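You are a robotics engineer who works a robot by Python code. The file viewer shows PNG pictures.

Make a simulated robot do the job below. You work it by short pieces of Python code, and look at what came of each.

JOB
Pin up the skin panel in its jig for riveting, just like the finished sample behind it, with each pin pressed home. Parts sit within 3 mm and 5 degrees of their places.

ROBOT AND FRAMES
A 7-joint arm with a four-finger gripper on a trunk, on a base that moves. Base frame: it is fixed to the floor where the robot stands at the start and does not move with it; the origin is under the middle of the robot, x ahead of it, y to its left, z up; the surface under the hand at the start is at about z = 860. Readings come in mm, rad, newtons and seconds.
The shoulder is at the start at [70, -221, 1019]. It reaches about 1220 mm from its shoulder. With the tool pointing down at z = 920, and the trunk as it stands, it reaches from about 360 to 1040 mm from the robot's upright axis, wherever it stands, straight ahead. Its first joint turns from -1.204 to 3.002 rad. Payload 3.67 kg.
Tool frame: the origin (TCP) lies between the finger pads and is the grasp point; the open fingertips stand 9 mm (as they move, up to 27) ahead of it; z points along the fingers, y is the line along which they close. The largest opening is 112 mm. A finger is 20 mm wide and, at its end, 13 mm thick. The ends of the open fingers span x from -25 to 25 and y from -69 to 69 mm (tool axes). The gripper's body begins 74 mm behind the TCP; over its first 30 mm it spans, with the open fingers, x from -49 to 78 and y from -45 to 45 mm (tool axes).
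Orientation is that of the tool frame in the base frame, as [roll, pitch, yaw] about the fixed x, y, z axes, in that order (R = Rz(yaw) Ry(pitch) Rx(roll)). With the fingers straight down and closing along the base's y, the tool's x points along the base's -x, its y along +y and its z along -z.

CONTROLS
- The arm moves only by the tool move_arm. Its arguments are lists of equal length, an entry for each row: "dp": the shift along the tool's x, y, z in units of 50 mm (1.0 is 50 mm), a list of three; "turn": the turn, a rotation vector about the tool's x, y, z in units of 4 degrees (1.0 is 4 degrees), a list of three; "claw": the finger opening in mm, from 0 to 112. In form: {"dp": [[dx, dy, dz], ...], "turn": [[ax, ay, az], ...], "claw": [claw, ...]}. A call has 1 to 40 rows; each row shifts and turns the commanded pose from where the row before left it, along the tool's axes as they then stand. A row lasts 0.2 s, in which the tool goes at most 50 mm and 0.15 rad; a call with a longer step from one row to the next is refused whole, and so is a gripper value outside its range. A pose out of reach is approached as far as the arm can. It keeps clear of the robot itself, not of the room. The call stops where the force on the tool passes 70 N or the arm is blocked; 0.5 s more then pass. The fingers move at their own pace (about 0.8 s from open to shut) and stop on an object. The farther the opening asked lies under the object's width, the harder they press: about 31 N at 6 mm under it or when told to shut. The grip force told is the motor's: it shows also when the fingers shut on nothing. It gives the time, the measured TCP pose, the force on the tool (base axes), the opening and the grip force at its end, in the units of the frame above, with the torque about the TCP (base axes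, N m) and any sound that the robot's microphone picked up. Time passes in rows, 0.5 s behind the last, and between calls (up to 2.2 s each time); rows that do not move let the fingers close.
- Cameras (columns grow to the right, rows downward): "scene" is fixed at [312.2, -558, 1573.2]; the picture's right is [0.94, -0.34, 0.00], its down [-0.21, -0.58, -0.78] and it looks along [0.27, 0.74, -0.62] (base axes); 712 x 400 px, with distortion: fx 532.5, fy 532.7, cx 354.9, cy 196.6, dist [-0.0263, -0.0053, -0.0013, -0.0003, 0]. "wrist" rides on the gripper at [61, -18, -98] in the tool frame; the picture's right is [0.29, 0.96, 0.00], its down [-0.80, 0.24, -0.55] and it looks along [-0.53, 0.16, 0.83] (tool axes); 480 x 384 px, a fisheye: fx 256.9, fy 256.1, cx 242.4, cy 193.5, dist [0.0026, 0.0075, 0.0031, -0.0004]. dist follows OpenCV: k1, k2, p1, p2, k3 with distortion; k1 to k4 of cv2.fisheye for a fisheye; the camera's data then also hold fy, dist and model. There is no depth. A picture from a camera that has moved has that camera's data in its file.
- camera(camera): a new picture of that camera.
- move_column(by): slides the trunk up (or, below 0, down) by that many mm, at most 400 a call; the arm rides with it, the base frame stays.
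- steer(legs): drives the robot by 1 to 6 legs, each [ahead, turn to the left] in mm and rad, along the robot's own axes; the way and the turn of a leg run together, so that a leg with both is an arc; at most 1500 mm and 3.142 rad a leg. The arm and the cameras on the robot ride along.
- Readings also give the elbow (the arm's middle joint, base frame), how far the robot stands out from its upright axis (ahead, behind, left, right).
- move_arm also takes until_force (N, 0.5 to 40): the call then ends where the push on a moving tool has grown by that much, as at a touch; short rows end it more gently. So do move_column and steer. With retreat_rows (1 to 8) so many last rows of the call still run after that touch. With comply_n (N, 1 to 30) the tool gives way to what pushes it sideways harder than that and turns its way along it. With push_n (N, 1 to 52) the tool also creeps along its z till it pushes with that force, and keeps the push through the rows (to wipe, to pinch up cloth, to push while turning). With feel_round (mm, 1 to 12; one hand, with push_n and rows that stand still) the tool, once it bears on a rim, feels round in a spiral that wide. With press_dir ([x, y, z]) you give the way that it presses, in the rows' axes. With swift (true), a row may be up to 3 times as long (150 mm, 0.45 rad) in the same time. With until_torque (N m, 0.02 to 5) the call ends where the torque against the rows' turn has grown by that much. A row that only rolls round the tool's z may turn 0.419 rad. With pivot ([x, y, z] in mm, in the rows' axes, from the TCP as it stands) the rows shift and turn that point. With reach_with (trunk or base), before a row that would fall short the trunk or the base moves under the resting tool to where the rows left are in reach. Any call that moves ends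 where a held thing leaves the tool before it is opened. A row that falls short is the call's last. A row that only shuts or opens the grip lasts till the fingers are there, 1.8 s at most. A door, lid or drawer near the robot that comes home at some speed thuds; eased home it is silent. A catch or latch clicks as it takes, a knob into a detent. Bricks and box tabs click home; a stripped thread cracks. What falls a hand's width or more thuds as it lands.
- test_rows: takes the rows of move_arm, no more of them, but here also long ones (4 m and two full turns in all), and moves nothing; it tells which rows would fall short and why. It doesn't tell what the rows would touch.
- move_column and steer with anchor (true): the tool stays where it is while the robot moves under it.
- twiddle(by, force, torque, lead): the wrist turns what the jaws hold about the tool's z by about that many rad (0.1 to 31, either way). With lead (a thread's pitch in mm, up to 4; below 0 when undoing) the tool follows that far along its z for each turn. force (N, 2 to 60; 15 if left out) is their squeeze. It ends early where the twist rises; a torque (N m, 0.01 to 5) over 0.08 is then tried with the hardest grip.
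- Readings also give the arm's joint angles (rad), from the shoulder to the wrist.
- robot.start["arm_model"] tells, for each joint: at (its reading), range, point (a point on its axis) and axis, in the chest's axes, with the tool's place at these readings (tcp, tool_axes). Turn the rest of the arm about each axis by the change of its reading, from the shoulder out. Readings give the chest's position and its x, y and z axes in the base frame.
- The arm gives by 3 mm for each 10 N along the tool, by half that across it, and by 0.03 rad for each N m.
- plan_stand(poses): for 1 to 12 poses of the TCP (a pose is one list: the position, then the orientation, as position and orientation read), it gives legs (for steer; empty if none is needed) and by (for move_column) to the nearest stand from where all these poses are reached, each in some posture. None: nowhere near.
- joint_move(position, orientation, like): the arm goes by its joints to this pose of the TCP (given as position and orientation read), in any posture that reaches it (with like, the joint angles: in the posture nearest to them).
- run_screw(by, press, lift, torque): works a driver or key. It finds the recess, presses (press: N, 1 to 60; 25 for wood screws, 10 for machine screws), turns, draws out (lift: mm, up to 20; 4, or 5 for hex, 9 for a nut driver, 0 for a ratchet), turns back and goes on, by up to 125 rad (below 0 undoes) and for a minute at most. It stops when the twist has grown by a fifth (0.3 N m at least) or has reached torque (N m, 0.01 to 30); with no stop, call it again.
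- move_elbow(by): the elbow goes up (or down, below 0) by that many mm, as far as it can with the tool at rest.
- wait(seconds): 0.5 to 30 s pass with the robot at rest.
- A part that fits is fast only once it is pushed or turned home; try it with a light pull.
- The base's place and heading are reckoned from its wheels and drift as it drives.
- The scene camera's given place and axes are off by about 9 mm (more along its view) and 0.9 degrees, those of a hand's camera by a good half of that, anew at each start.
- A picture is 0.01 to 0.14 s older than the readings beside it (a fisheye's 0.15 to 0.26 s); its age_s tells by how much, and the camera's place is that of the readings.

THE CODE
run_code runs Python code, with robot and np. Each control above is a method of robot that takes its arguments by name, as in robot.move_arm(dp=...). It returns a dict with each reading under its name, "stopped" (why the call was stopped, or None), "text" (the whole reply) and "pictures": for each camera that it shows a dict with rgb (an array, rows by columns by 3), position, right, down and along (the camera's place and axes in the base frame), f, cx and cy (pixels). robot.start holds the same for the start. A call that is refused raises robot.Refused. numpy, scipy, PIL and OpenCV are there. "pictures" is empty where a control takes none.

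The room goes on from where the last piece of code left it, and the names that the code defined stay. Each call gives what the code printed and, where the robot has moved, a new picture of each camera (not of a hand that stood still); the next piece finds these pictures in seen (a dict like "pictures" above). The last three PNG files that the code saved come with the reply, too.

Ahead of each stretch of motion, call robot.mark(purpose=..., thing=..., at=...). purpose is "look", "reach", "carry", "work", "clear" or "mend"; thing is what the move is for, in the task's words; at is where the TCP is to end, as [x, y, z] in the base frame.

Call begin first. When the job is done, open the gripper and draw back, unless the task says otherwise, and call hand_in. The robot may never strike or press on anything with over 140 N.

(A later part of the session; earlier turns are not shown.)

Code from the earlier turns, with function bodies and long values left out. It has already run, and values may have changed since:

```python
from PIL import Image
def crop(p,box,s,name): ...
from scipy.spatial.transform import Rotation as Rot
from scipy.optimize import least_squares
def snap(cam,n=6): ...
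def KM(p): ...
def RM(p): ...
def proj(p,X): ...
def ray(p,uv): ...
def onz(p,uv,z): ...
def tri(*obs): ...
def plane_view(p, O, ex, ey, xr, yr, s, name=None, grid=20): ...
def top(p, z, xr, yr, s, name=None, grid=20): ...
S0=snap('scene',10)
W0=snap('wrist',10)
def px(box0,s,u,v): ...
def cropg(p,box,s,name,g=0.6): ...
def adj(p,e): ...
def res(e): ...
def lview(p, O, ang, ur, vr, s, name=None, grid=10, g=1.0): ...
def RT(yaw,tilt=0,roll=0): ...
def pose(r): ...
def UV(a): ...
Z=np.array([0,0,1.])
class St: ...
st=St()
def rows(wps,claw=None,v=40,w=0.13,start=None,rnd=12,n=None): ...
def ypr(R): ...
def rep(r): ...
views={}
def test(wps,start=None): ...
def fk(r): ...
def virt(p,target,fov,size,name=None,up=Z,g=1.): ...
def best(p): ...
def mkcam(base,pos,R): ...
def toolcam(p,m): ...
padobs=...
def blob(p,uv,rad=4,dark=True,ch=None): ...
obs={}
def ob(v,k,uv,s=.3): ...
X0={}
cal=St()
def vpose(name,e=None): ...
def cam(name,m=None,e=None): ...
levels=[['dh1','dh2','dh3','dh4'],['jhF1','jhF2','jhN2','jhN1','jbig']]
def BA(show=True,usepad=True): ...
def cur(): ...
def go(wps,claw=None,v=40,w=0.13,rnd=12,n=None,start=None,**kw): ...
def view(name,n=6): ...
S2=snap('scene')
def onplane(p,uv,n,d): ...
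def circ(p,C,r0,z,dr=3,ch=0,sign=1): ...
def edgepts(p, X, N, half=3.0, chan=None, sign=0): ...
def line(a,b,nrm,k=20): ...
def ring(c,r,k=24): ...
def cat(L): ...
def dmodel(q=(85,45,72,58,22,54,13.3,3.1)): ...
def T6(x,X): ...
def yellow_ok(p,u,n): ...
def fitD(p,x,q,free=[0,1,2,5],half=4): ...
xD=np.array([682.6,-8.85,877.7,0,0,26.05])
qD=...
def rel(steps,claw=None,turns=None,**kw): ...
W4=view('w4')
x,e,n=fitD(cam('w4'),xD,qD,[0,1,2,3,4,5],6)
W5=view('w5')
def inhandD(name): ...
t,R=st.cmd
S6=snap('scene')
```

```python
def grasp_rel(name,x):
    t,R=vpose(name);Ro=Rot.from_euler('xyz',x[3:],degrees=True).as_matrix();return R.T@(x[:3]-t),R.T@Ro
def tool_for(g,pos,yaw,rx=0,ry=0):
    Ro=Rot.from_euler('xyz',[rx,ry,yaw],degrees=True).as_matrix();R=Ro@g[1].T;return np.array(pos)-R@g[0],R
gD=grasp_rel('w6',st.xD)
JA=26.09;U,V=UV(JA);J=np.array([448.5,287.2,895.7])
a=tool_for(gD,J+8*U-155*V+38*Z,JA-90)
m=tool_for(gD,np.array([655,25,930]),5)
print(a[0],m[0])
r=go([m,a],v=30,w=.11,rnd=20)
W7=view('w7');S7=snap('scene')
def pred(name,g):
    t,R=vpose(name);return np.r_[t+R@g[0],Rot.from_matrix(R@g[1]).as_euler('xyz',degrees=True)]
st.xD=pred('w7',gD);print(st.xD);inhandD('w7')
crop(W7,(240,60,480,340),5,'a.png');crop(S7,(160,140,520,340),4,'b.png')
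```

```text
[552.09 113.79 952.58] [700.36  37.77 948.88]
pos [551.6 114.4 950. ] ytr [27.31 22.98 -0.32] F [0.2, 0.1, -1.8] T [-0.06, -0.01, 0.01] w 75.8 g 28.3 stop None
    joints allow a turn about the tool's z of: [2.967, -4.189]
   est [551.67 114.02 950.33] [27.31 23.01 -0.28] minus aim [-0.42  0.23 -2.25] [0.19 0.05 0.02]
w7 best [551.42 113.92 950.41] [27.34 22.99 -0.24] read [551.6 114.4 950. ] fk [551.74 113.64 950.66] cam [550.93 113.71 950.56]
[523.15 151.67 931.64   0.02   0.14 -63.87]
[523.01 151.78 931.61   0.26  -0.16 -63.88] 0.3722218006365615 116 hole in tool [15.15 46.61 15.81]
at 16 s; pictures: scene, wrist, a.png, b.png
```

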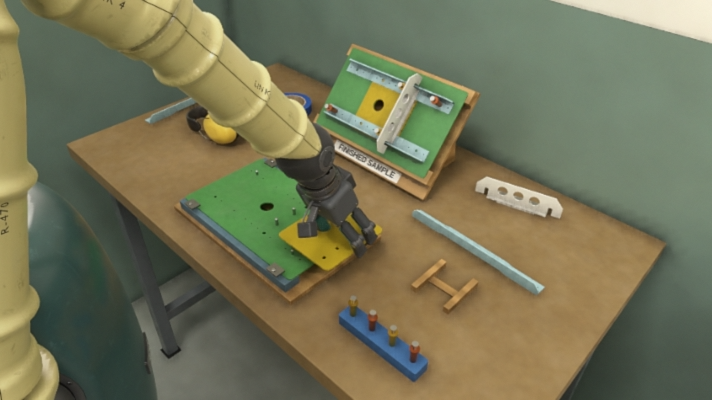

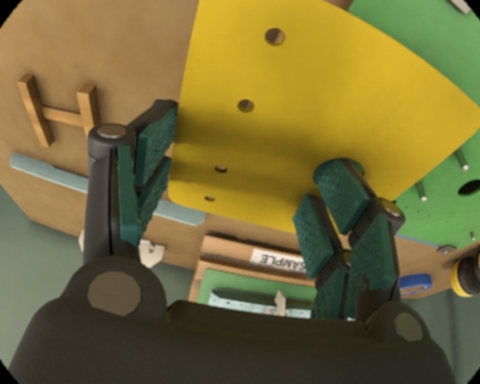

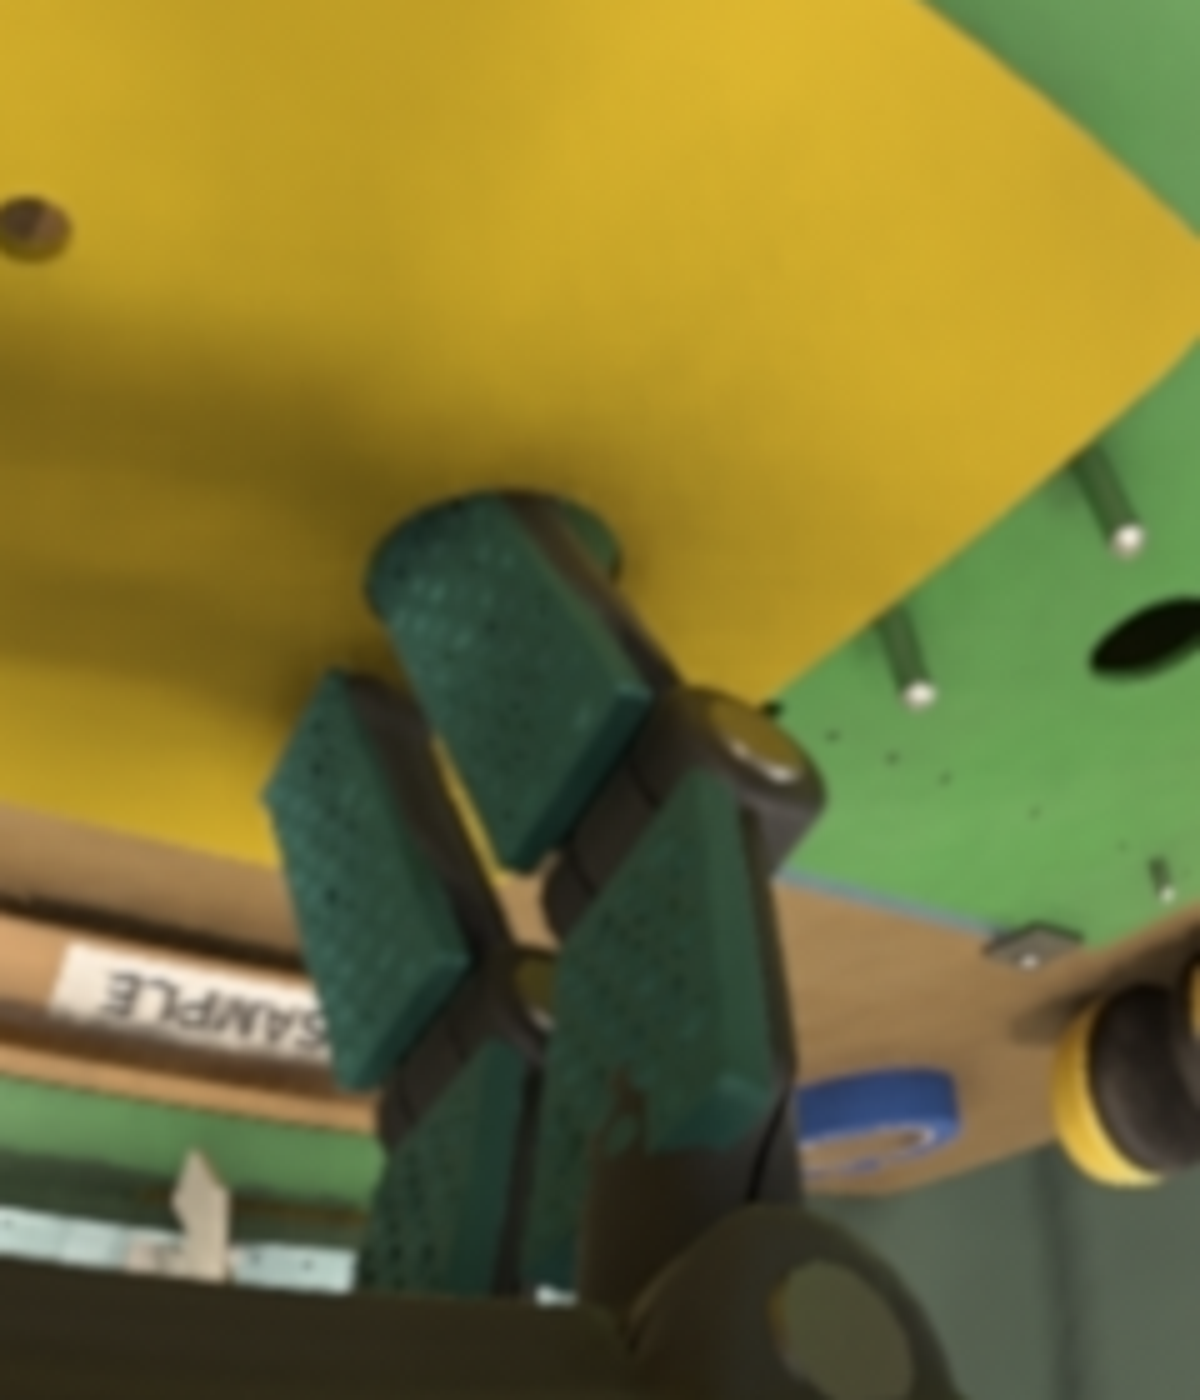

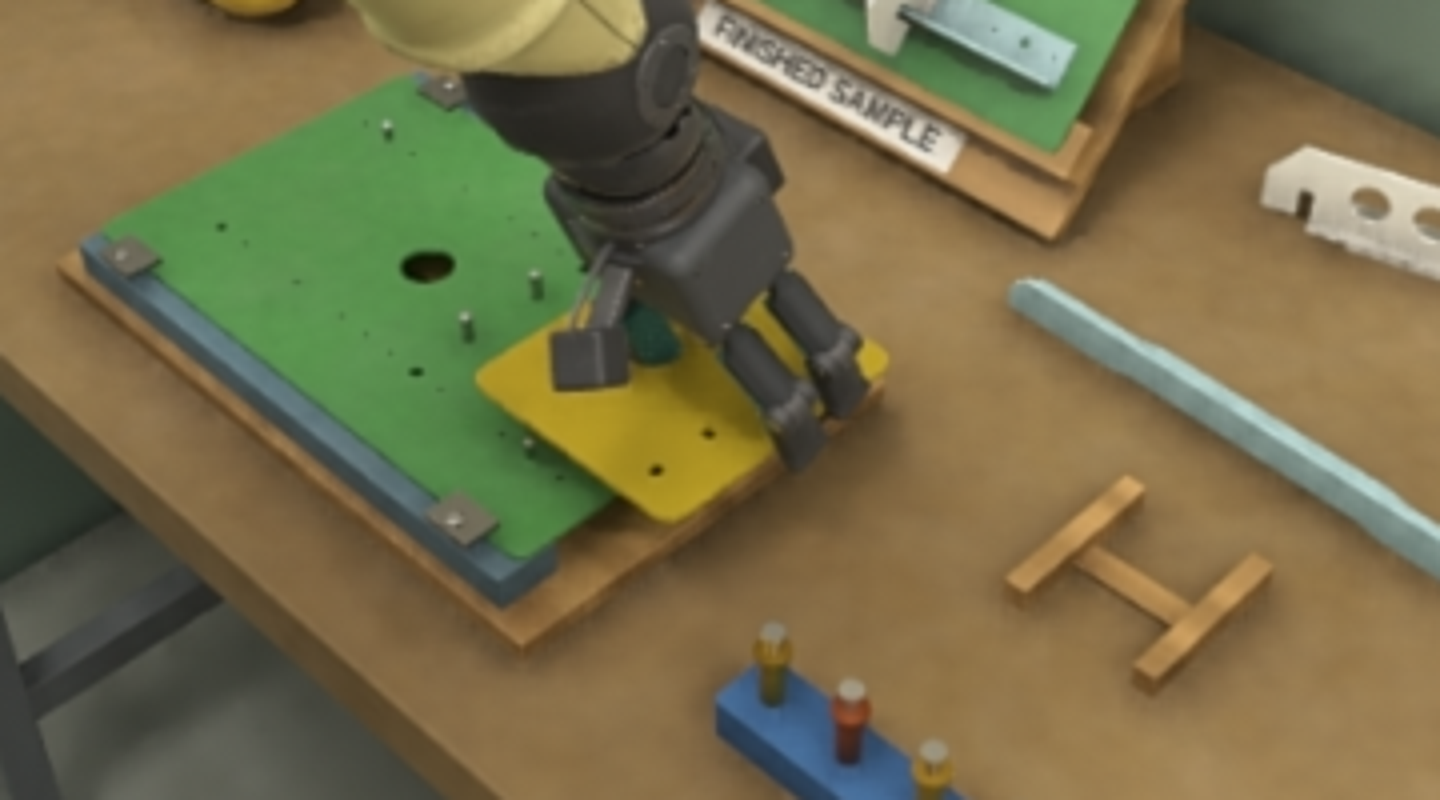

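```python
def Jp(u,v,z=0): return J+u*U+v*V+z*Z
def toJ(X): d=np.asarray(X)-J; return np.stack([d@U,d@V,d@Z],-1)
SJ=dict(S0);SJ['rgb']=((S0['rgb'].astype(float)+S2['rgb']+S6['rgb'])/3).astype(np.uint8)
cs=cam('S')
feat={}
for side,u in(('F',54),('N',-54)):
    for v in (120,100,80,37,0,-19,-38,-58,-76,-120,-140,-160):
        if (side,v) in(('F',100),('N',-140)): continue
        b=blob(SJ,proj(cs,Jp(u,v)),2.5,ch=1);feat[(side,v)]=b;print(side,v,toJ(onz(cs,b,J[2]))[:2],end='; ')
print()
Image.fromarray(np.hstack([virt(cam('w7'),Jp(u,-58,10),(30,40),400) for u in(22,-22)]+[virt(cam('w7'),Jp(54,100,10),(30,40),400)])).save('a.png')
lview(cam('w7'),J,JA,(-60,110),(-100,140),5,'b.png');
```

```text
F 120 [ 54.4  121.08]; F 80 [54.83 80.92]; F 37 [54.66 37.27]; F 0 [54.96  0.55]; F -19 [ 54.57 -18.19]; F -38 [ 53.95 -38.31]; F -58 [ 53.99 -57.85]; F -76 [ 53.99 -75.66]; F -120 [  54.45 -118.97]; F -140 [  54.15 -139.11]; F -160 [  54.5  -158.65]; N 120 [-50.84 120.82]; N 100 [-53.85 100.33]; N 80 [-53.05  80.45]; N 37 [-53.29  36.88]; N 0 [-53.47   0.06]; N -19 [-53.69 -19.23]; N -38 [-53.97 -38.46]; N -58 [-53.72 -57.8 ]; N -76 [-53.59 -75.5 ]; N -120 [ -53.05 -118.9 ]; N -160 [ -53.49 -158.77];
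at 16 s; pictures: a.png, b.png
```

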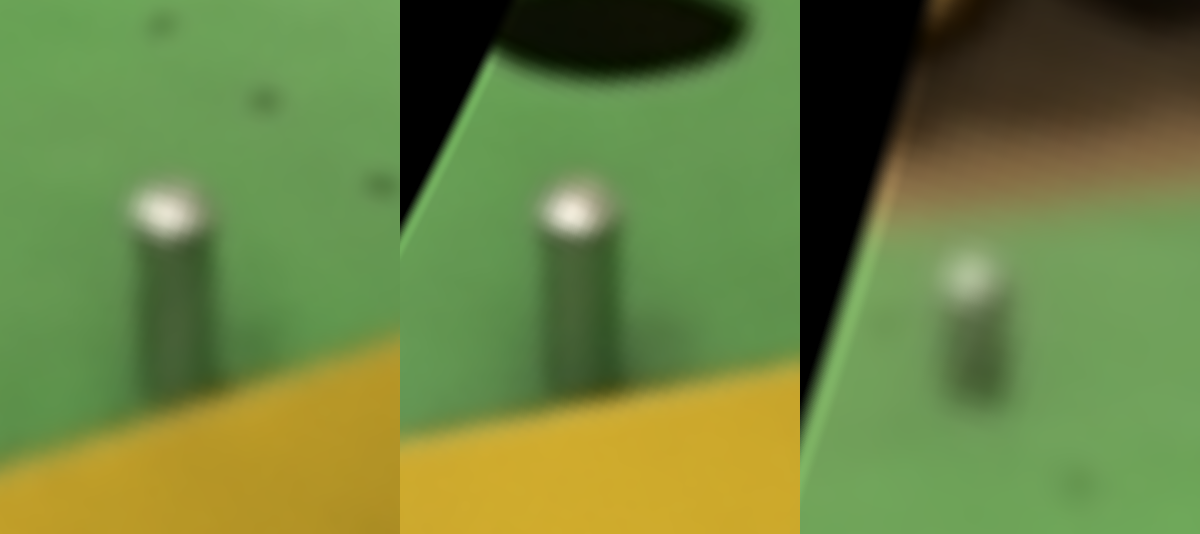

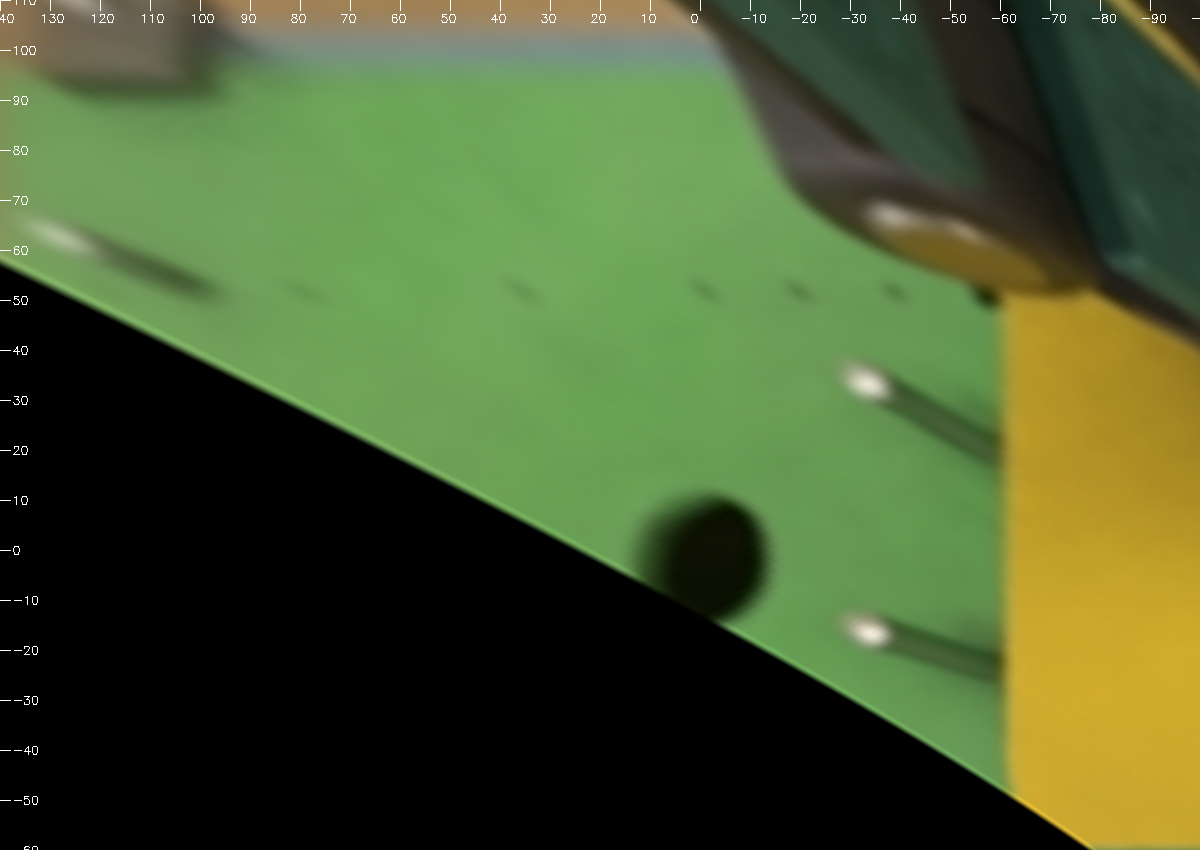

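```python
import inspect
c7=cam('w7')
for v in (37,0,-19,-38):
    k='jpF%d'%v;ob('S',k,feat[('F',v)],.3);ob('w7',k,blob(W7,proj(c7,Jp(52,v-.5)),2.5,ch=1),.25);ob('w0',k,blob(W0,proj(cam('w0'),Jp(54.3,v)),2.5,ch=1),.3);levels[1].append(k)
ob('w7','dowN',px((240,60),5,1128,538),.5);ob('w7','dowF',px((240,60),5,919,693),.5);ob('w7','dowFL',px((240,60),5,1167,893),.5)
x7=st.xD.copy()
for k,y in(('h7a',-53.8),('h7b',-21.9)):
    X=T6(x7,np.array([57.6,y,0]));ob('w7',k,proj(c7,X),.3);b=blob(S7,proj(cs,X),3);print(b,proj(cs,X));ob('S',k,b,.2)
# replace the biased close-up blobs by the edge-fitted centres
for v in('w2','w3'):
    x,_,_=fitD(cam(v),xD,qD,[0,1,2,3,4,5])
    for k,y in zip(('dh1','dh2','dh3','dh4'),(53.8,21.9,-21.9,-53.8)): ob(v,k,proj(cam(v),T6(x,np.array([57.6,y,0]))),.3)
POSE_SD=[.8,.8,.8,.001,.001,.001];PAD_SD=np.array([.7,.7,1,1.5])
def BA(show=True,usepad=True):
    vs=[v for v in views if any(vv==v for vv,k in obs)]; ks=[k for k in dict.fromkeys(k for v,k in obs) if sum(1 for v,kk in obs if kk==k)>1]
    for k in ks:
        if k not in X0: X0[k]=tri(*[(cam(v),obs[(v,kk)][0]) for v,kk in obs if kk==k])[0]
    by={v:[k for k in ks if (v,k) in obs] for v in ['S']+vs}
    idx={v:[ks.index(k) for k in by[v]] for v in by}; UU={v:np.array([obs[(v,k)][0] for k in by[v]]).reshape(-1,2) for v in by}; SG={v:np.array([obs[(v,k)][1] for k in by[v]])[:,None] for v in by}
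    n0=16+6*len(vs)
    PX=np.array([a for a,b in padobs],float);PU=np.array([b for a,b in padobs])
    def f(x):
        X=x[n0:].reshape(-1,3);r=[]
        for v in by:
            c=cam('S',e=x[:6]) if v=='S' else cam(v,x[6:12],x[16+6*vs.index(v):22+6*vs.index(v)])
            r.append(((proj(c,X[idx[v]])-UU[v])/SG[v]).ravel())
        P=PX.copy();P[:,0]+=np.sign(P[:,0])*np.where(abs(P[:,0])>10,x[12],x[13]);P[:,1]+=np.sign(P[:,1])*x[14];P[:,2]+=x[15]
        if usepad: r.append(((proj(toolcam(W0,x[6:12]),P)-PU)/.6).ravel())
        r+=[x[:3]/6,x[3:6]/.01,x[6:9]/3.5,x[9:12]/.006,x[12:16]/PAD_SD,(x[16:n0].reshape(-1,6)/POSE_SD).ravel()]
        for L in levels:
            z=np.array([X[ks.index(k),2] for k in L if k in ks]); 
            if len(z): r.append((z-z.mean())/.2)
        return np.concatenate(r)
    x=np.r_[cal.s,cal.m,cal.pad,np.concatenate([cal.v.get(v,np.zeros(6)) for v in vs]),np.concatenate([X0[k] for k in ks])]
    s=least_squares(f,x,x_scale='jac',loss='soft_l1',f_scale=2,max_nfev=20);x=s.x
    sd=np.sqrt(np.diag(np.linalg.inv(s.jac.T@s.jac)))
    cal.s=x[:6];cal.m=x[6:12];cal.pad=x[12:16]
    for i,v in enumerate(vs): cal.v[v]=x[16+6*i:22+6*i]
    for i,k in enumerate(ks): X0[k]=x[n0+3*i:n0+3*i+3]
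    print('cost',s.cost,len(s.fun)-len(x),'scene',x[:3],np.degrees(x[3:6]),'mount',x[6:9],np.degrees(x[9:12]),'sd',sd[6:9],np.degrees(sd[9:12]),'pad',x[12:16])
    for v in vs[-8:]: print(v,cal.v[v][:3],np.degrees(cal.v[v][3:]))
    for i,k in enumerate(ks):
        if show is True or (show and k.startswith(show)): print(k,X0[k],sd[n0+3*i:n0+3*i+3],'J',toJ(X0[k]),{v:round(float(np.linalg.norm(proj(cam(v),X0[k])-obs[(v,k)][0])),1) for v in by if (v,k) in obs})
BA(('d','j','h7'))
```

```text
[323.63 257.18] [322.4  257.39]
[336.7 248. ] [335.74 248.04]
cost 28.361890230803354 134 scene [5.56 8.82 1.03] [-0.05 -0.78 -0.3 ] mount [-0.36 -1.01  0.07] [ 0.03 -0.43 -0.26] sd [0.62 0.38 1.29] [0.09 0.1  0.12] pad [-0.27  0.23  0.81 -0.58]
w0 [0.34 0.86 0.84] [0.01 0.   0.04]
w1 [-0.54 -1.16 -0.13] [-0.   -0.03 -0.02]
w2 [-0.01  0.02 -0.88] [-0.01  0.    0.  ]
w3 [-0.42  0.1  -0.02] [-0.    0.    0.01]
w7 [ 0.53 -0.06  0.16] [ 0.02  0.01 -0.01]
dh1 [710.58  65.12 876.44] [0.45 0.62 1.13] J [ 137.71 -314.71  -19.26] {'S': 0.1, 'w0': 0.2, 'w1': 0.1, 'w2': 0.1, 'w3': 0.1}
dh2 [724.66  36.24 876.48] [0.47 0.63 1.13] J [ 137.65 -346.83  -19.22] {'S': 0.1, 'w0': 0.1, 'w1': 0.0, 'w2': 0.1, 'w3': 0.1}
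dh3 [743.93  -3.28 876.52] [0.51 0.67 1.14] J [ 137.58 -390.8   -19.18] {'S': 0.0, 'w0': 0.0, 'w1': 0.0, 'w2': 0.1, 'w3': 0.0}
dh4 [757.92 -32.04 876.55] [0.55 0.72 1.14] J [ 137.5  -422.79  -19.15] {'S': 0.0, 'w0': 0.0, 'w1': 0.1, 'w2': 0.1, 'w3': 0.1}
dbig [682.1   -9.02 875.97] [0.61 0.79 1.55] J [  79.53 -368.77  -19.73] {'S': 0.2, 'w0': 0.2, 'w1': 0.0}
jbig [447.05 289.21 894.24] [1.17 1.35 1.2 ] J [-0.41  2.44 -1.46] {'S': 0.1, 'w0': 0.2, 'w1': 0.2}
jhF1 [557.45 186.97 894.24] [0.68 0.84 1.18] J [  53.77 -137.93   -1.46] {'S': 0.1, 'w0': 0.1, 'w2': 0.2}
jhF2 [521.37 260.75 894.23] [0.85 1.07 1.19] J [ 53.81 -55.8   -1.47] {'S': 0.1, 'w0': 0.1, 'w2': 0.1}
dowF [492.12 246.13 909.77] [0.93 1.35 1.34] J [ 21.11 -56.07  14.07] {'S': 0.1, 'w0': 0.3, 'w1': 0.0, 'w7': 0.3}
dowN [452.63 226.87 910.08] [1.06 1.26 1.3 ] J [-22.83 -56.    14.38] {'S': 0.3, 'w0': 0.3, 'w1': 0.4, 'w2': 0.4, 'w7': 0.3}
dowFL [451.38 403.2  904.03] [1.28 2.15 1.55] J [ 53.6  102.91   8.33] {'S': 0.2, 'w0': 0.1, 'w7': 0.2}
jhN2 [423.93 213.07 894.31] [1.09 1.13 1.19] J [-54.67 -55.77  -1.39] {'S': 0.1, 'w1': 0.1}
jpF37 [479.9  346.07 894.27] [1.07 1.46 1.19] J [54.09 39.06 -1.43] {'S': 0.1, 'w0': 0.1, 'w7': 0.0}
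jpF0 [496.28 312.85 894.27] [0.98 1.32 1.19] J [54.19  2.02 -1.43] {'S': 0.2, 'w0': 0.1, 'w7': 0.0}
jpF-19 [504.49 295.73 894.25] [0.93 1.24 1.19] J [ 54.04 -16.97  -1.45] {'S': 0.3, 'w0': 0.1, 'w7': 0.1}
jpF-38 [512.93 278.18 894.25] [0.89 1.16 1.19] J [ 53.9  -36.43  -1.45] {'S': 0.1, 'w0': 0.0, 'w7': 0.0}
h7a [500.76  76.59 930.74] [0.88 1.   1.6 ] J [ -45.69 -212.13   35.04] {'S': 0.1, 'w7': 0.1}
h7b [529.57  90.65 931.15] [0.99 1.09 1.59] J [ -13.63 -212.18   35.45] {'S': 0.3, 'w7': 0.1}
at 16 s; pictures: none, as the robot has not moved
```

```python
J=Jp(-.45,1.85);J[2]=894.25
st.xD=x7.copy();inhandD('w7');gD=grasp_rel('w7',st.xD)
st.cmd=(st.cmd[0]*.5+.5*vpose('w7')[0],st.cmd[1])
r=go([tool_for(gD,J-25*V+35*Z,JA-90),tool_for(gD,J+23*Z,JA-90)],v=25)
W8=view('w8');S8=snap('scene')
st.xD=pred('w8',gD);inhandD('w8');print('wrist est',toJ(st.xD[:3]))
crop(W8,(0,0,480,300),3,'a.png');crop(S8,(200,150,360,290),7,'b.png')
```

```text
[523.41 151.63 932.     0.19  -0.15 -63.93] 0.3705430920667978 116 hole in tool [15.21 46.59 15.55]
pos [473.6 250.7 934.4] ytr [27.08 23.2  -0.66] F [0.6, -1.0, -1.5] T [-0.03, -0.01, -0.01] w 75.8 g 28.4 stop None
    joints allow a turn about the tool's z of: [1.92, -4.538]
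   est [473.95 250.42 934.29] [27.06 23.13 -0.65] minus aim [-1.96 -0.46 -1.37] [ 0.33 -0.19 -0.13]
w8 best [474.06 250.32 934.8 ] [27.04 23.07 -0.64] read [473.6 250.7 934.4] fk [474.29 250.13 934.18] cam [474.28 250.13 935.82]
[445.72 288.2  916.33   0.52   0.56 -64.06] 0.22798315986217732 113 hole in tool [15.2  46.45 15.75]
wrist est [-1.61  0.28 22.08]
at 21 s; pictures: scene, wrist, a.png, b.png
```

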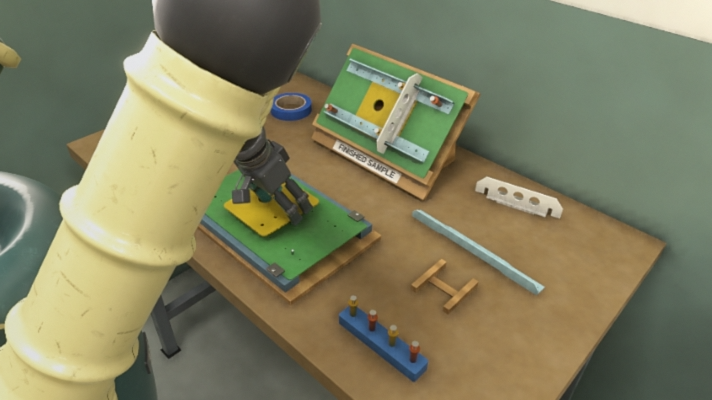

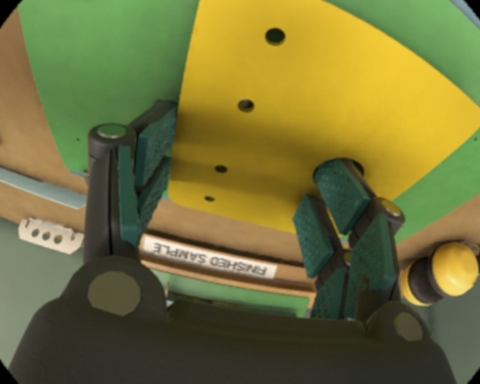

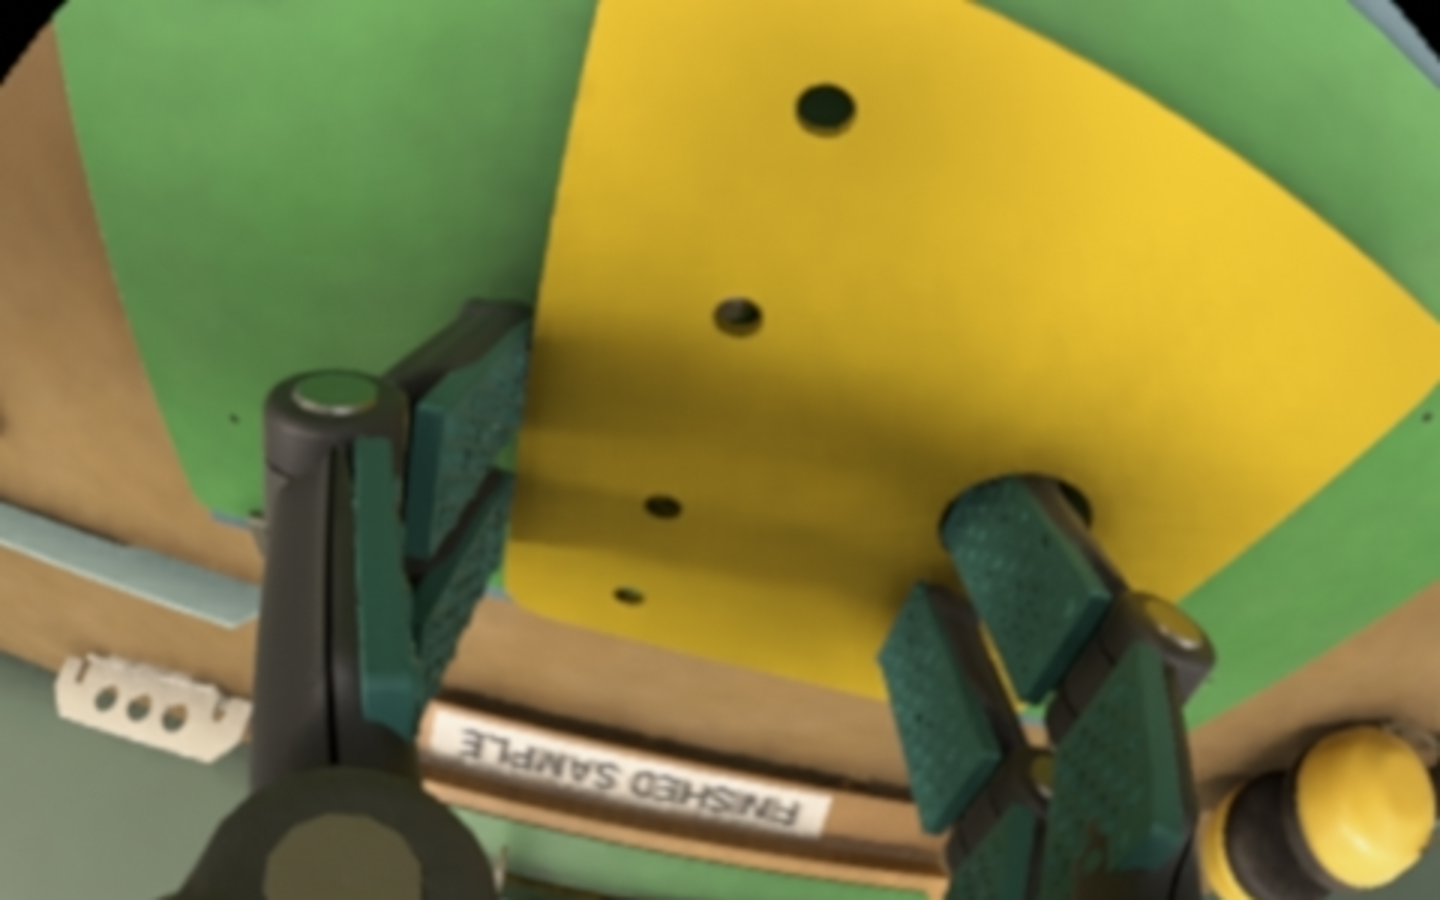

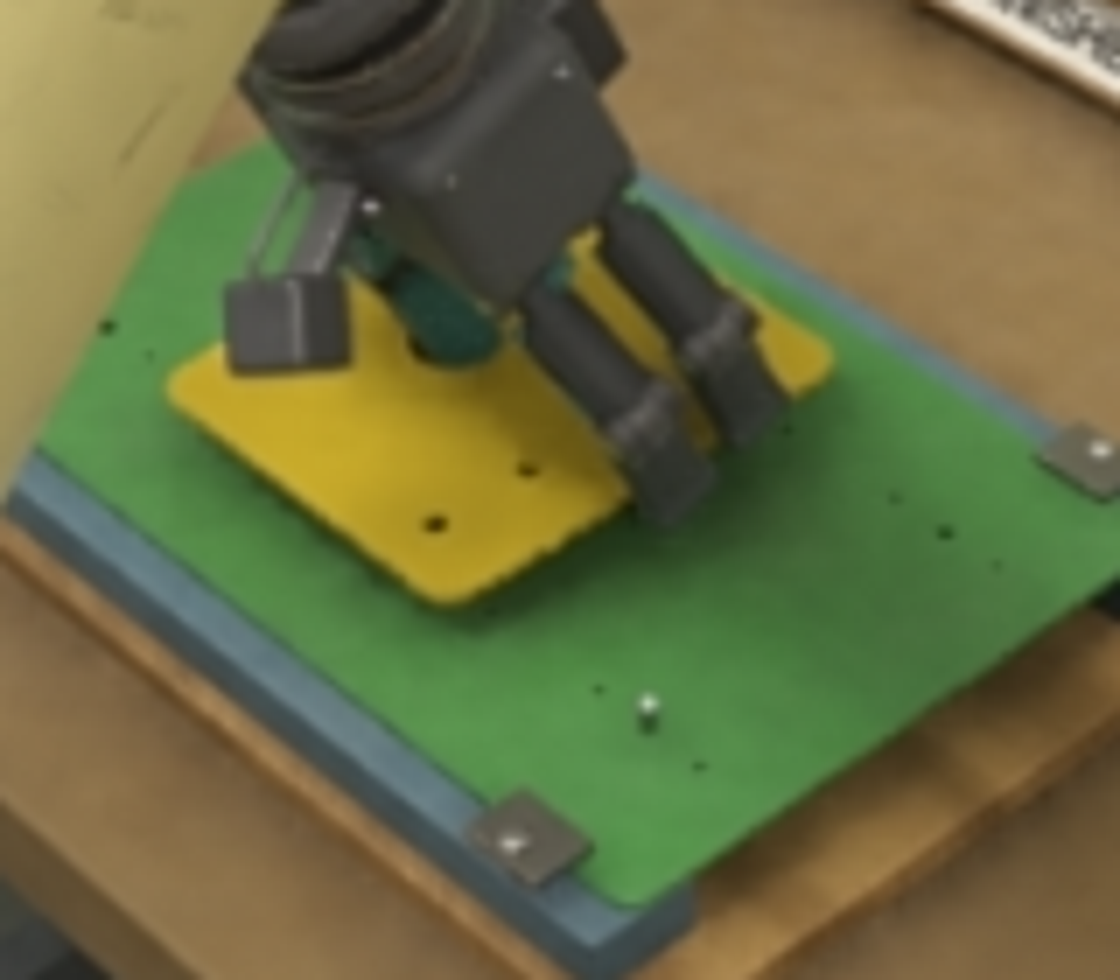

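```python
c8=cam('w8');cs=cam('S');x8=st.xD.copy();gD=grasp_rel('w8',x8)
for k,y in(('h8a',-53.8),('h8b',-21.9)):
    X=T6(x8,np.array([57.6,y,0]));ob('w8',k,proj(c8,X),.3);b=blob(S8,proj(cs,X),3);print(b,proj(cs,X));ob('S',k,b,.2)
ob('S','jpF-160',feat[('F',-160)],.3);ob('w8','jpF-160',blob(W8,px((0,0),3,234,418),3,ch=1),.25);ob('w0','jpF-160',blob(W0,px((290,0),4,201,286),2.5,ch=1),.3)
ob('S','jpN37',feat[('N',37)],.3);ob('w8','jpN37',blob(W8,px((0,0),3,1427,416),2.5,ch=1),.25)
levels[1]+=['jpF-160','jpN37']
BA(('dow','jh','h8','jpN','jpF-160'))
t,R=vpose('w8');x=pred('w8',gD);print(x,toJ(T6(x,np.array([[57.6,-21.9,0],[57.6,21.9,0],[0,0,0]]))))
lview(cam('w8'),Jp(-22,-57.6,16),JA,(-12,20),(-15,15),25,'a.png',5,.5);
```

```text
[261.78 224.44] [261.78 224.44]
[274.88 216.71] [274.99 216.49]
cost 300.79894727695336 142 scene [7.38 9.57 0.09] [ 0.08 -0.79 -0.24] mount [-0.52 -1.58 -0.66] [-0.17 -0.76 -0.48] sd [0.66 0.4  1.52] [0.1  0.11 0.12] pad [-0.5   0.17  0.25 -2.89]
w0 [-1.57 -0.39  1.4 ] [-0.01  0.08  0.06]
w1 [-0.94 -2.11  1.42] [-0.01  0.05 -0.03]
w2 [-0.49  0.19  0.54] [0.02 0.04 0.03]
w3 [-1.18  0.5   1.57] [0. 0. 0.]
w7 [0.87 0.18 2.53] [ 0.07  0.   -0.06]
w8 [ 5.48 -0.93 -8.09] [-0.06 -0.25  0.05]
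jhF1 [557.   184.46 900.01] [0.73 0.74 1.49] J [  52.71 -141.83    5.76] {'S': 0.0, 'w0': 0.1, 'w2': 0.6}
jhF2 [521.03 256.96 900.63] [0.89 0.95 1.51] J [ 52.29 -60.9    6.38] {'S': 0.1, 'w0': 0.1, 'w2': 0.5}
dowF [492.01 242.35 915.98] [0.97 1.27 1.63] J [ 19.8  -61.26  21.73] {'S': 0.0, 'w0': 0.4, 'w1': 0.1, 'w7': 0.4}
dowN [453.24 223.23 916.1 ] [1.07 1.15 1.58] J [-23.43 -61.39  21.85] {'S': 0.4, 'w0': 0.3, 'w1': 0.5, 'w2': 0.5, 'w7': 0.2}
dowFL [451.3  397.27 910.71] [1.32 2.05 1.82] J [51.37 95.77 16.46] {'S': 0.1, 'w0': 0.1, 'w7': 0.2}
jhN2 [424.48 208.91 901.05] [1.1  1.09 1.55] J [-55.55 -61.6    6.8 ] {'S': 0.1, 'w1': 0.2}
h8a [424.41 207.61 922.77] [1.59 1.16 1.86] J [-56.19 -62.74  28.52] {'S': 0.9, 'w8': 0.2}
h8b [450.07 220.74 920.08] [1.17 1.7  2.59] J [-27.37 -62.23  25.83] {'S': 1.3, 'w8': 0.3}
jpF-160 [565.3  169.04 893.88] [0.8  0.84 2.16] J [  53.39 -159.33   -0.37] {'S': 2.0, 'w0': 0.1, 'w8': 0.4}
jpN37 [373.96 317.13 900.47] [2.71 3.48 1.52] J [-53.33  57.81   6.22] {'S': 8.8, 'w8': 0.5}
[451.24 287.23 908.08   0.72   0.4  -64.01] [[-19.07 -60.59  13.16]
 [ 24.73 -60.66  13.71]
 [  2.93  -3.03  13.83]]
at 21 s; pictures: a.png
```

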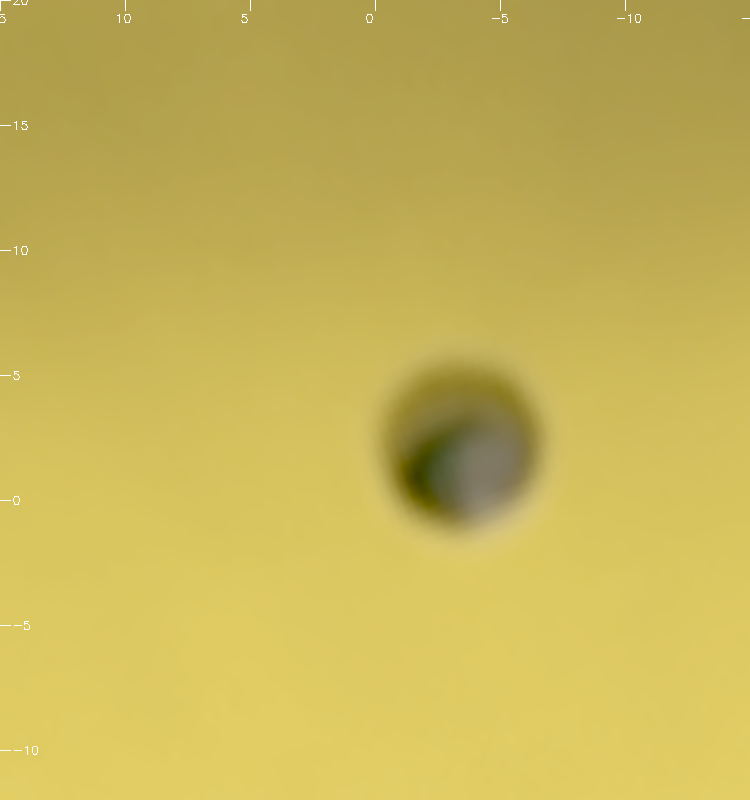

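```python
uu=obs.pop(('w8','jpN37'))[0];obs.pop(('S','jpN37'))
print(toJ(onz(c8,uu,J[2])),toJ(onz(c8,obs[('w8','jpF-160')][0],J[2])))
ob('S','jpN80',feat[('N',80)],.3);ob('w8','jpN80',uu,.25);levels[1]+=['jpN80']
cal.v['w8']=np.zeros(6)
BA(('dow','jh','h8','jpN','jpF-160'))
t,R=vpose('w8');x=pred('w8',gD);print(x,toJ(T6(x,np.array([[57.6,-21.9,0],[57.6,21.9,0],[0,0,0]]))))
lview(cam('w8'),Jp(-22,-57.6,16),JA,(-12,20),(-15,15),25,'a.png',5,.5);
```

```text
[-53.32  81.37   0.  ] [  55.22 -161.33    0.  ]
cost 45.22675300935295 142 scene [ 7.37  9.33 -0.02] [ 0.07 -0.82 -0.21] mount [-0.57 -1.49 -1.37] [-0.16 -0.69 -0.41] sd [0.65 0.38 1.55] [0.09 0.1  0.11] pad [-0.48  0.18  0.3  -3.41]
w0 [-1.19 -0.25  0.93] [-0.01  0.06  0.05]
w1 [-0.72 -1.6   0.56] [-0.02 -0.02 -0.03]
w2 [-0.61  0.45 -0.08] [0.01 0.   0.02]
w3 [-1.21  0.64  1.11] [-0.  0.  0.]
w7 [1.13 0.15 1.27] [ 0.02  0.01 -0.04]
w8 [ 0.55 -1.29  1.4 ] [-0. -0.  0.]
jhF1 [557.23 185.03 899.23] [0.6  0.7  1.43] J [  53.17 -141.42    4.98] {'S': 0.0, 'w0': 0.1, 'w2': 0.5}
jhF2 [521.22 258.15 899.3 ] [0.71 0.85 1.44] J [ 52.99 -59.92   5.05] {'S': 0.1, 'w0': 0.1, 'w2': 0.2}
dowF [492.13 243.46 914.66] [0.79 1.2  1.58] J [ 20.4  -60.32  20.41] {'S': 0.1, 'w0': 0.3, 'w1': 0.1, 'w7': 0.3}
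dowN [453.18 224.14 914.94] [0.87 1.1  1.54] J [-23.08 -60.54  20.69] {'S': 0.3, 'w0': 0.3, 'w1': 0.5, 'w2': 0.6, 'w7': 0.4}
dowFL [451.37 399.28 909.19] [1.08 1.92 1.74] J [52.32 97.54 14.94] {'S': 0.2, 'w0': 0.1, 'w7': 0.2}
jhN2 [424.44 210.38 899.36] [0.88 0.96 1.44] J [-54.94 -60.26   5.11] {'S': 0.0, 'w1': 0.0}
h8a [422.87 211.07 919.42] [0.87 0.93 1.65] J [-56.05 -58.96  25.17] {'S': 0.1, 'w8': 0.1}
h8b [451.53 225.26 919.12] [0.9  0.97 1.61] J [-24.07 -58.81  24.87] {'S': 0.1, 'w8': 0.0}
jpF-160 [565.87 167.5  899.3 ] [0.64 0.7  1.43] J [  53.21 -160.97    5.05] {'S': 0.1, 'w0': 0.1, 'w8': 0.1}
jpN80 [364.47 334.12 899.34] [1.09 1.31 1.44] J [-54.39  77.25   5.09] {'S': 0.2, 'w8': 0.0}
[446.26 286.92 917.73   0.52   0.56 -64.06] [[-23.73 -58.66  22.73]
 [ 20.07 -58.78  23.12]
 [ -1.68  -1.12  23.48]]
at 21 s; pictures: a.png
```

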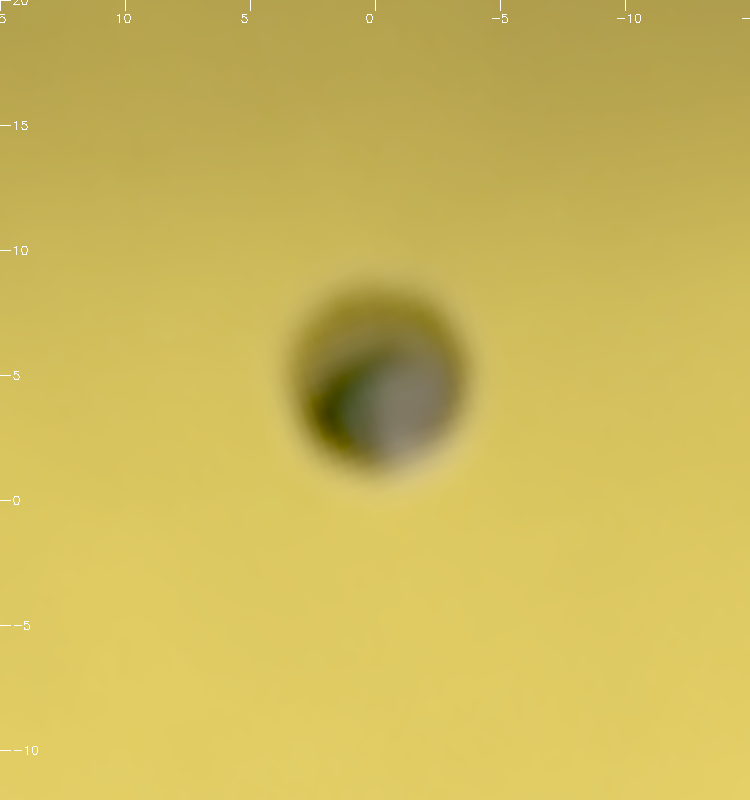

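```python
BA(False);BA(('dow','jh','h8'))
print(toJ(X0['h8a'])-toJ(X0['jhN2']),toJ(X0['h8b'])-toJ(X0['dowN']))
```

```text
cost 29.546236588184755 142 scene [6.23 9.38 0.03] [-0.04 -0.78 -0.29] mount [-0.46 -1.08  0.4 ] [-0.01 -0.45 -0.28] sd [0.58 0.36 1.2 ] [0.08 0.09 0.1 ] pad [-0.32  0.22  0.69 -0.53]
w0 [0.27 0.68 0.74] [-0.    0.01  0.04]
w1 [-0.56 -1.27 -0.1 ] [-0.   -0.03 -0.02]
w2 [-0.    0.01 -0.73] [0.   0.01 0.  ]
w3 [-0.44  0.08  0.17] [0.   0.   0.01]
w7 [ 0.62 -0.06  0.28] [ 0.02  0.01 -0.02]
w8 [ 0.01  0.21 -0.36] [0.01 0.01 0.  ]
cost 29.546236587610938 142 scene [6.23 9.38 0.03] [-0.04 -0.78 -0.29] mount [-0.46 -1.08  0.4 ] [-0.01 -0.45 -0.28] sd [0.58 0.36 1.2 ] [0.08 0.09 0.1 ] pad [-0.32  0.22  0.69 -0.53]
w0 [0.27 0.68 0.74] [-0.    0.01  0.04]
w1 [-0.56 -1.27 -0.1 ] [-0.   -0.03 -0.02]
w2 [-0.    0.01 -0.73] [0.   0.01 0.  ]
w3 [-0.44  0.08  0.17] [0.   0.   0.01]
w7 [ 0.62 -0.06  0.28] [ 0.02  0.01 -0.02]
w8 [ 0.01  0.21 -0.36] [0.01 0.01 0.  ]
jhF1 [557.57 186.6  894.61] [0.55 0.64 1.08] J [  54.16 -140.16    0.36] {'S': 0.1, 'w0': 0.1, 'w2': 0.3}
jhF2 [521.52 260.23 894.61] [0.67 0.76 1.08] J [ 54.17 -58.18   0.36] {'S': 0.1, 'w0': 0.1, 'w2': 0.1}
dowF [492.32 245.64 910.1 ] [0.74 1.14 1.27] J [ 21.52 -58.45  15.85] {'S': 0.1, 'w0': 0.3, 'w1': 0.1, 'w7': 0.3}
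dowN [452.94 226.37 910.41] [0.81 1.03 1.22] J [-22.31 -58.43  16.16] {'S': 0.3, 'w0': 0.3, 'w1': 0.4, 'w2': 0.4, 'w7': 0.3}
dowFL [451.6  402.43 904.4 ] [1.04 1.84 1.47] J [ 53.91 100.28  10.15] {'S': 0.2, 'w0': 0.1, 'w7': 0.2}
jhN2 [424.24 212.58 894.69] [0.82 0.89 1.08] J [-54.16 -58.2    0.44] {'S': 0.1, 'w1': 0.1}
h8a [422.74 213.15 914.87] [0.81 0.83 1.36] J [-55.25 -57.03  20.62] {'S': 0.1, 'w8': 0.1}
h8b [451.49 227.2  914.88] [0.85 0.86 1.32] J [-23.26 -57.05  20.63] {'S': 0.1, 'w8': 0.1}
[-1.09  1.17 20.18] [-0.94  1.38  4.47]
at 21 s; pictures: none, as the robot has not moved
```

```python
J=Jp(0,-.6);J[2]=894.65
def relw(steps,**kw):
    R=cur()[1];return rel([R.T@np.array(s,float) for s in steps],**kw)
r=relw([1.1*U-1.2*V-.3*Z]+[-1.2*Z]*6,until_force=6)
W9=view('w9');S9=snap('scene')
st.xD=pred('w9',gD);inhandD('w9');print('wrist est',toJ(T6(st.xD,np.array([[57.6,-21.9,0],[57.6,21.9,0],[0,0,0]]))))
cropg(W9,(130,20,400,240),5,'a.png',.7);crop(S9,(200,150,360,290),7,'b.png')
```

```text
pos [475.6 249.3 927.8] ytr [27.02 23.03 -0.49] F [0.4, -0.2, -1.5] T [-0.04, -0.04, 0.02] w 75.8 g 28.5 stop None
    joints allow a turn about the tool's z of: [1.92, -4.538]
   est [475.3 250.3 927.6] [27.14 23.01 -0.49]
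w9 best [475.3  249.96 927.57] [27.14 22.96 -0.49] read [475.6 249.3 927.8] fk [475.01 251.3  927.41] cam [475.29 249.29 927.5 ]
[447.08 287.95 908.76   0.23   0.33 -63.97] 0.20990310585393618 108 hole in tool [15.09 46.54 16.06]
wrist est [[-22.45 -57.53  13.69]
 [ 21.34 -57.58  13.87]
 [ -0.5    0.05  14.11]]
at 23 s; pictures: scene, wrist, a.png, b.png
```

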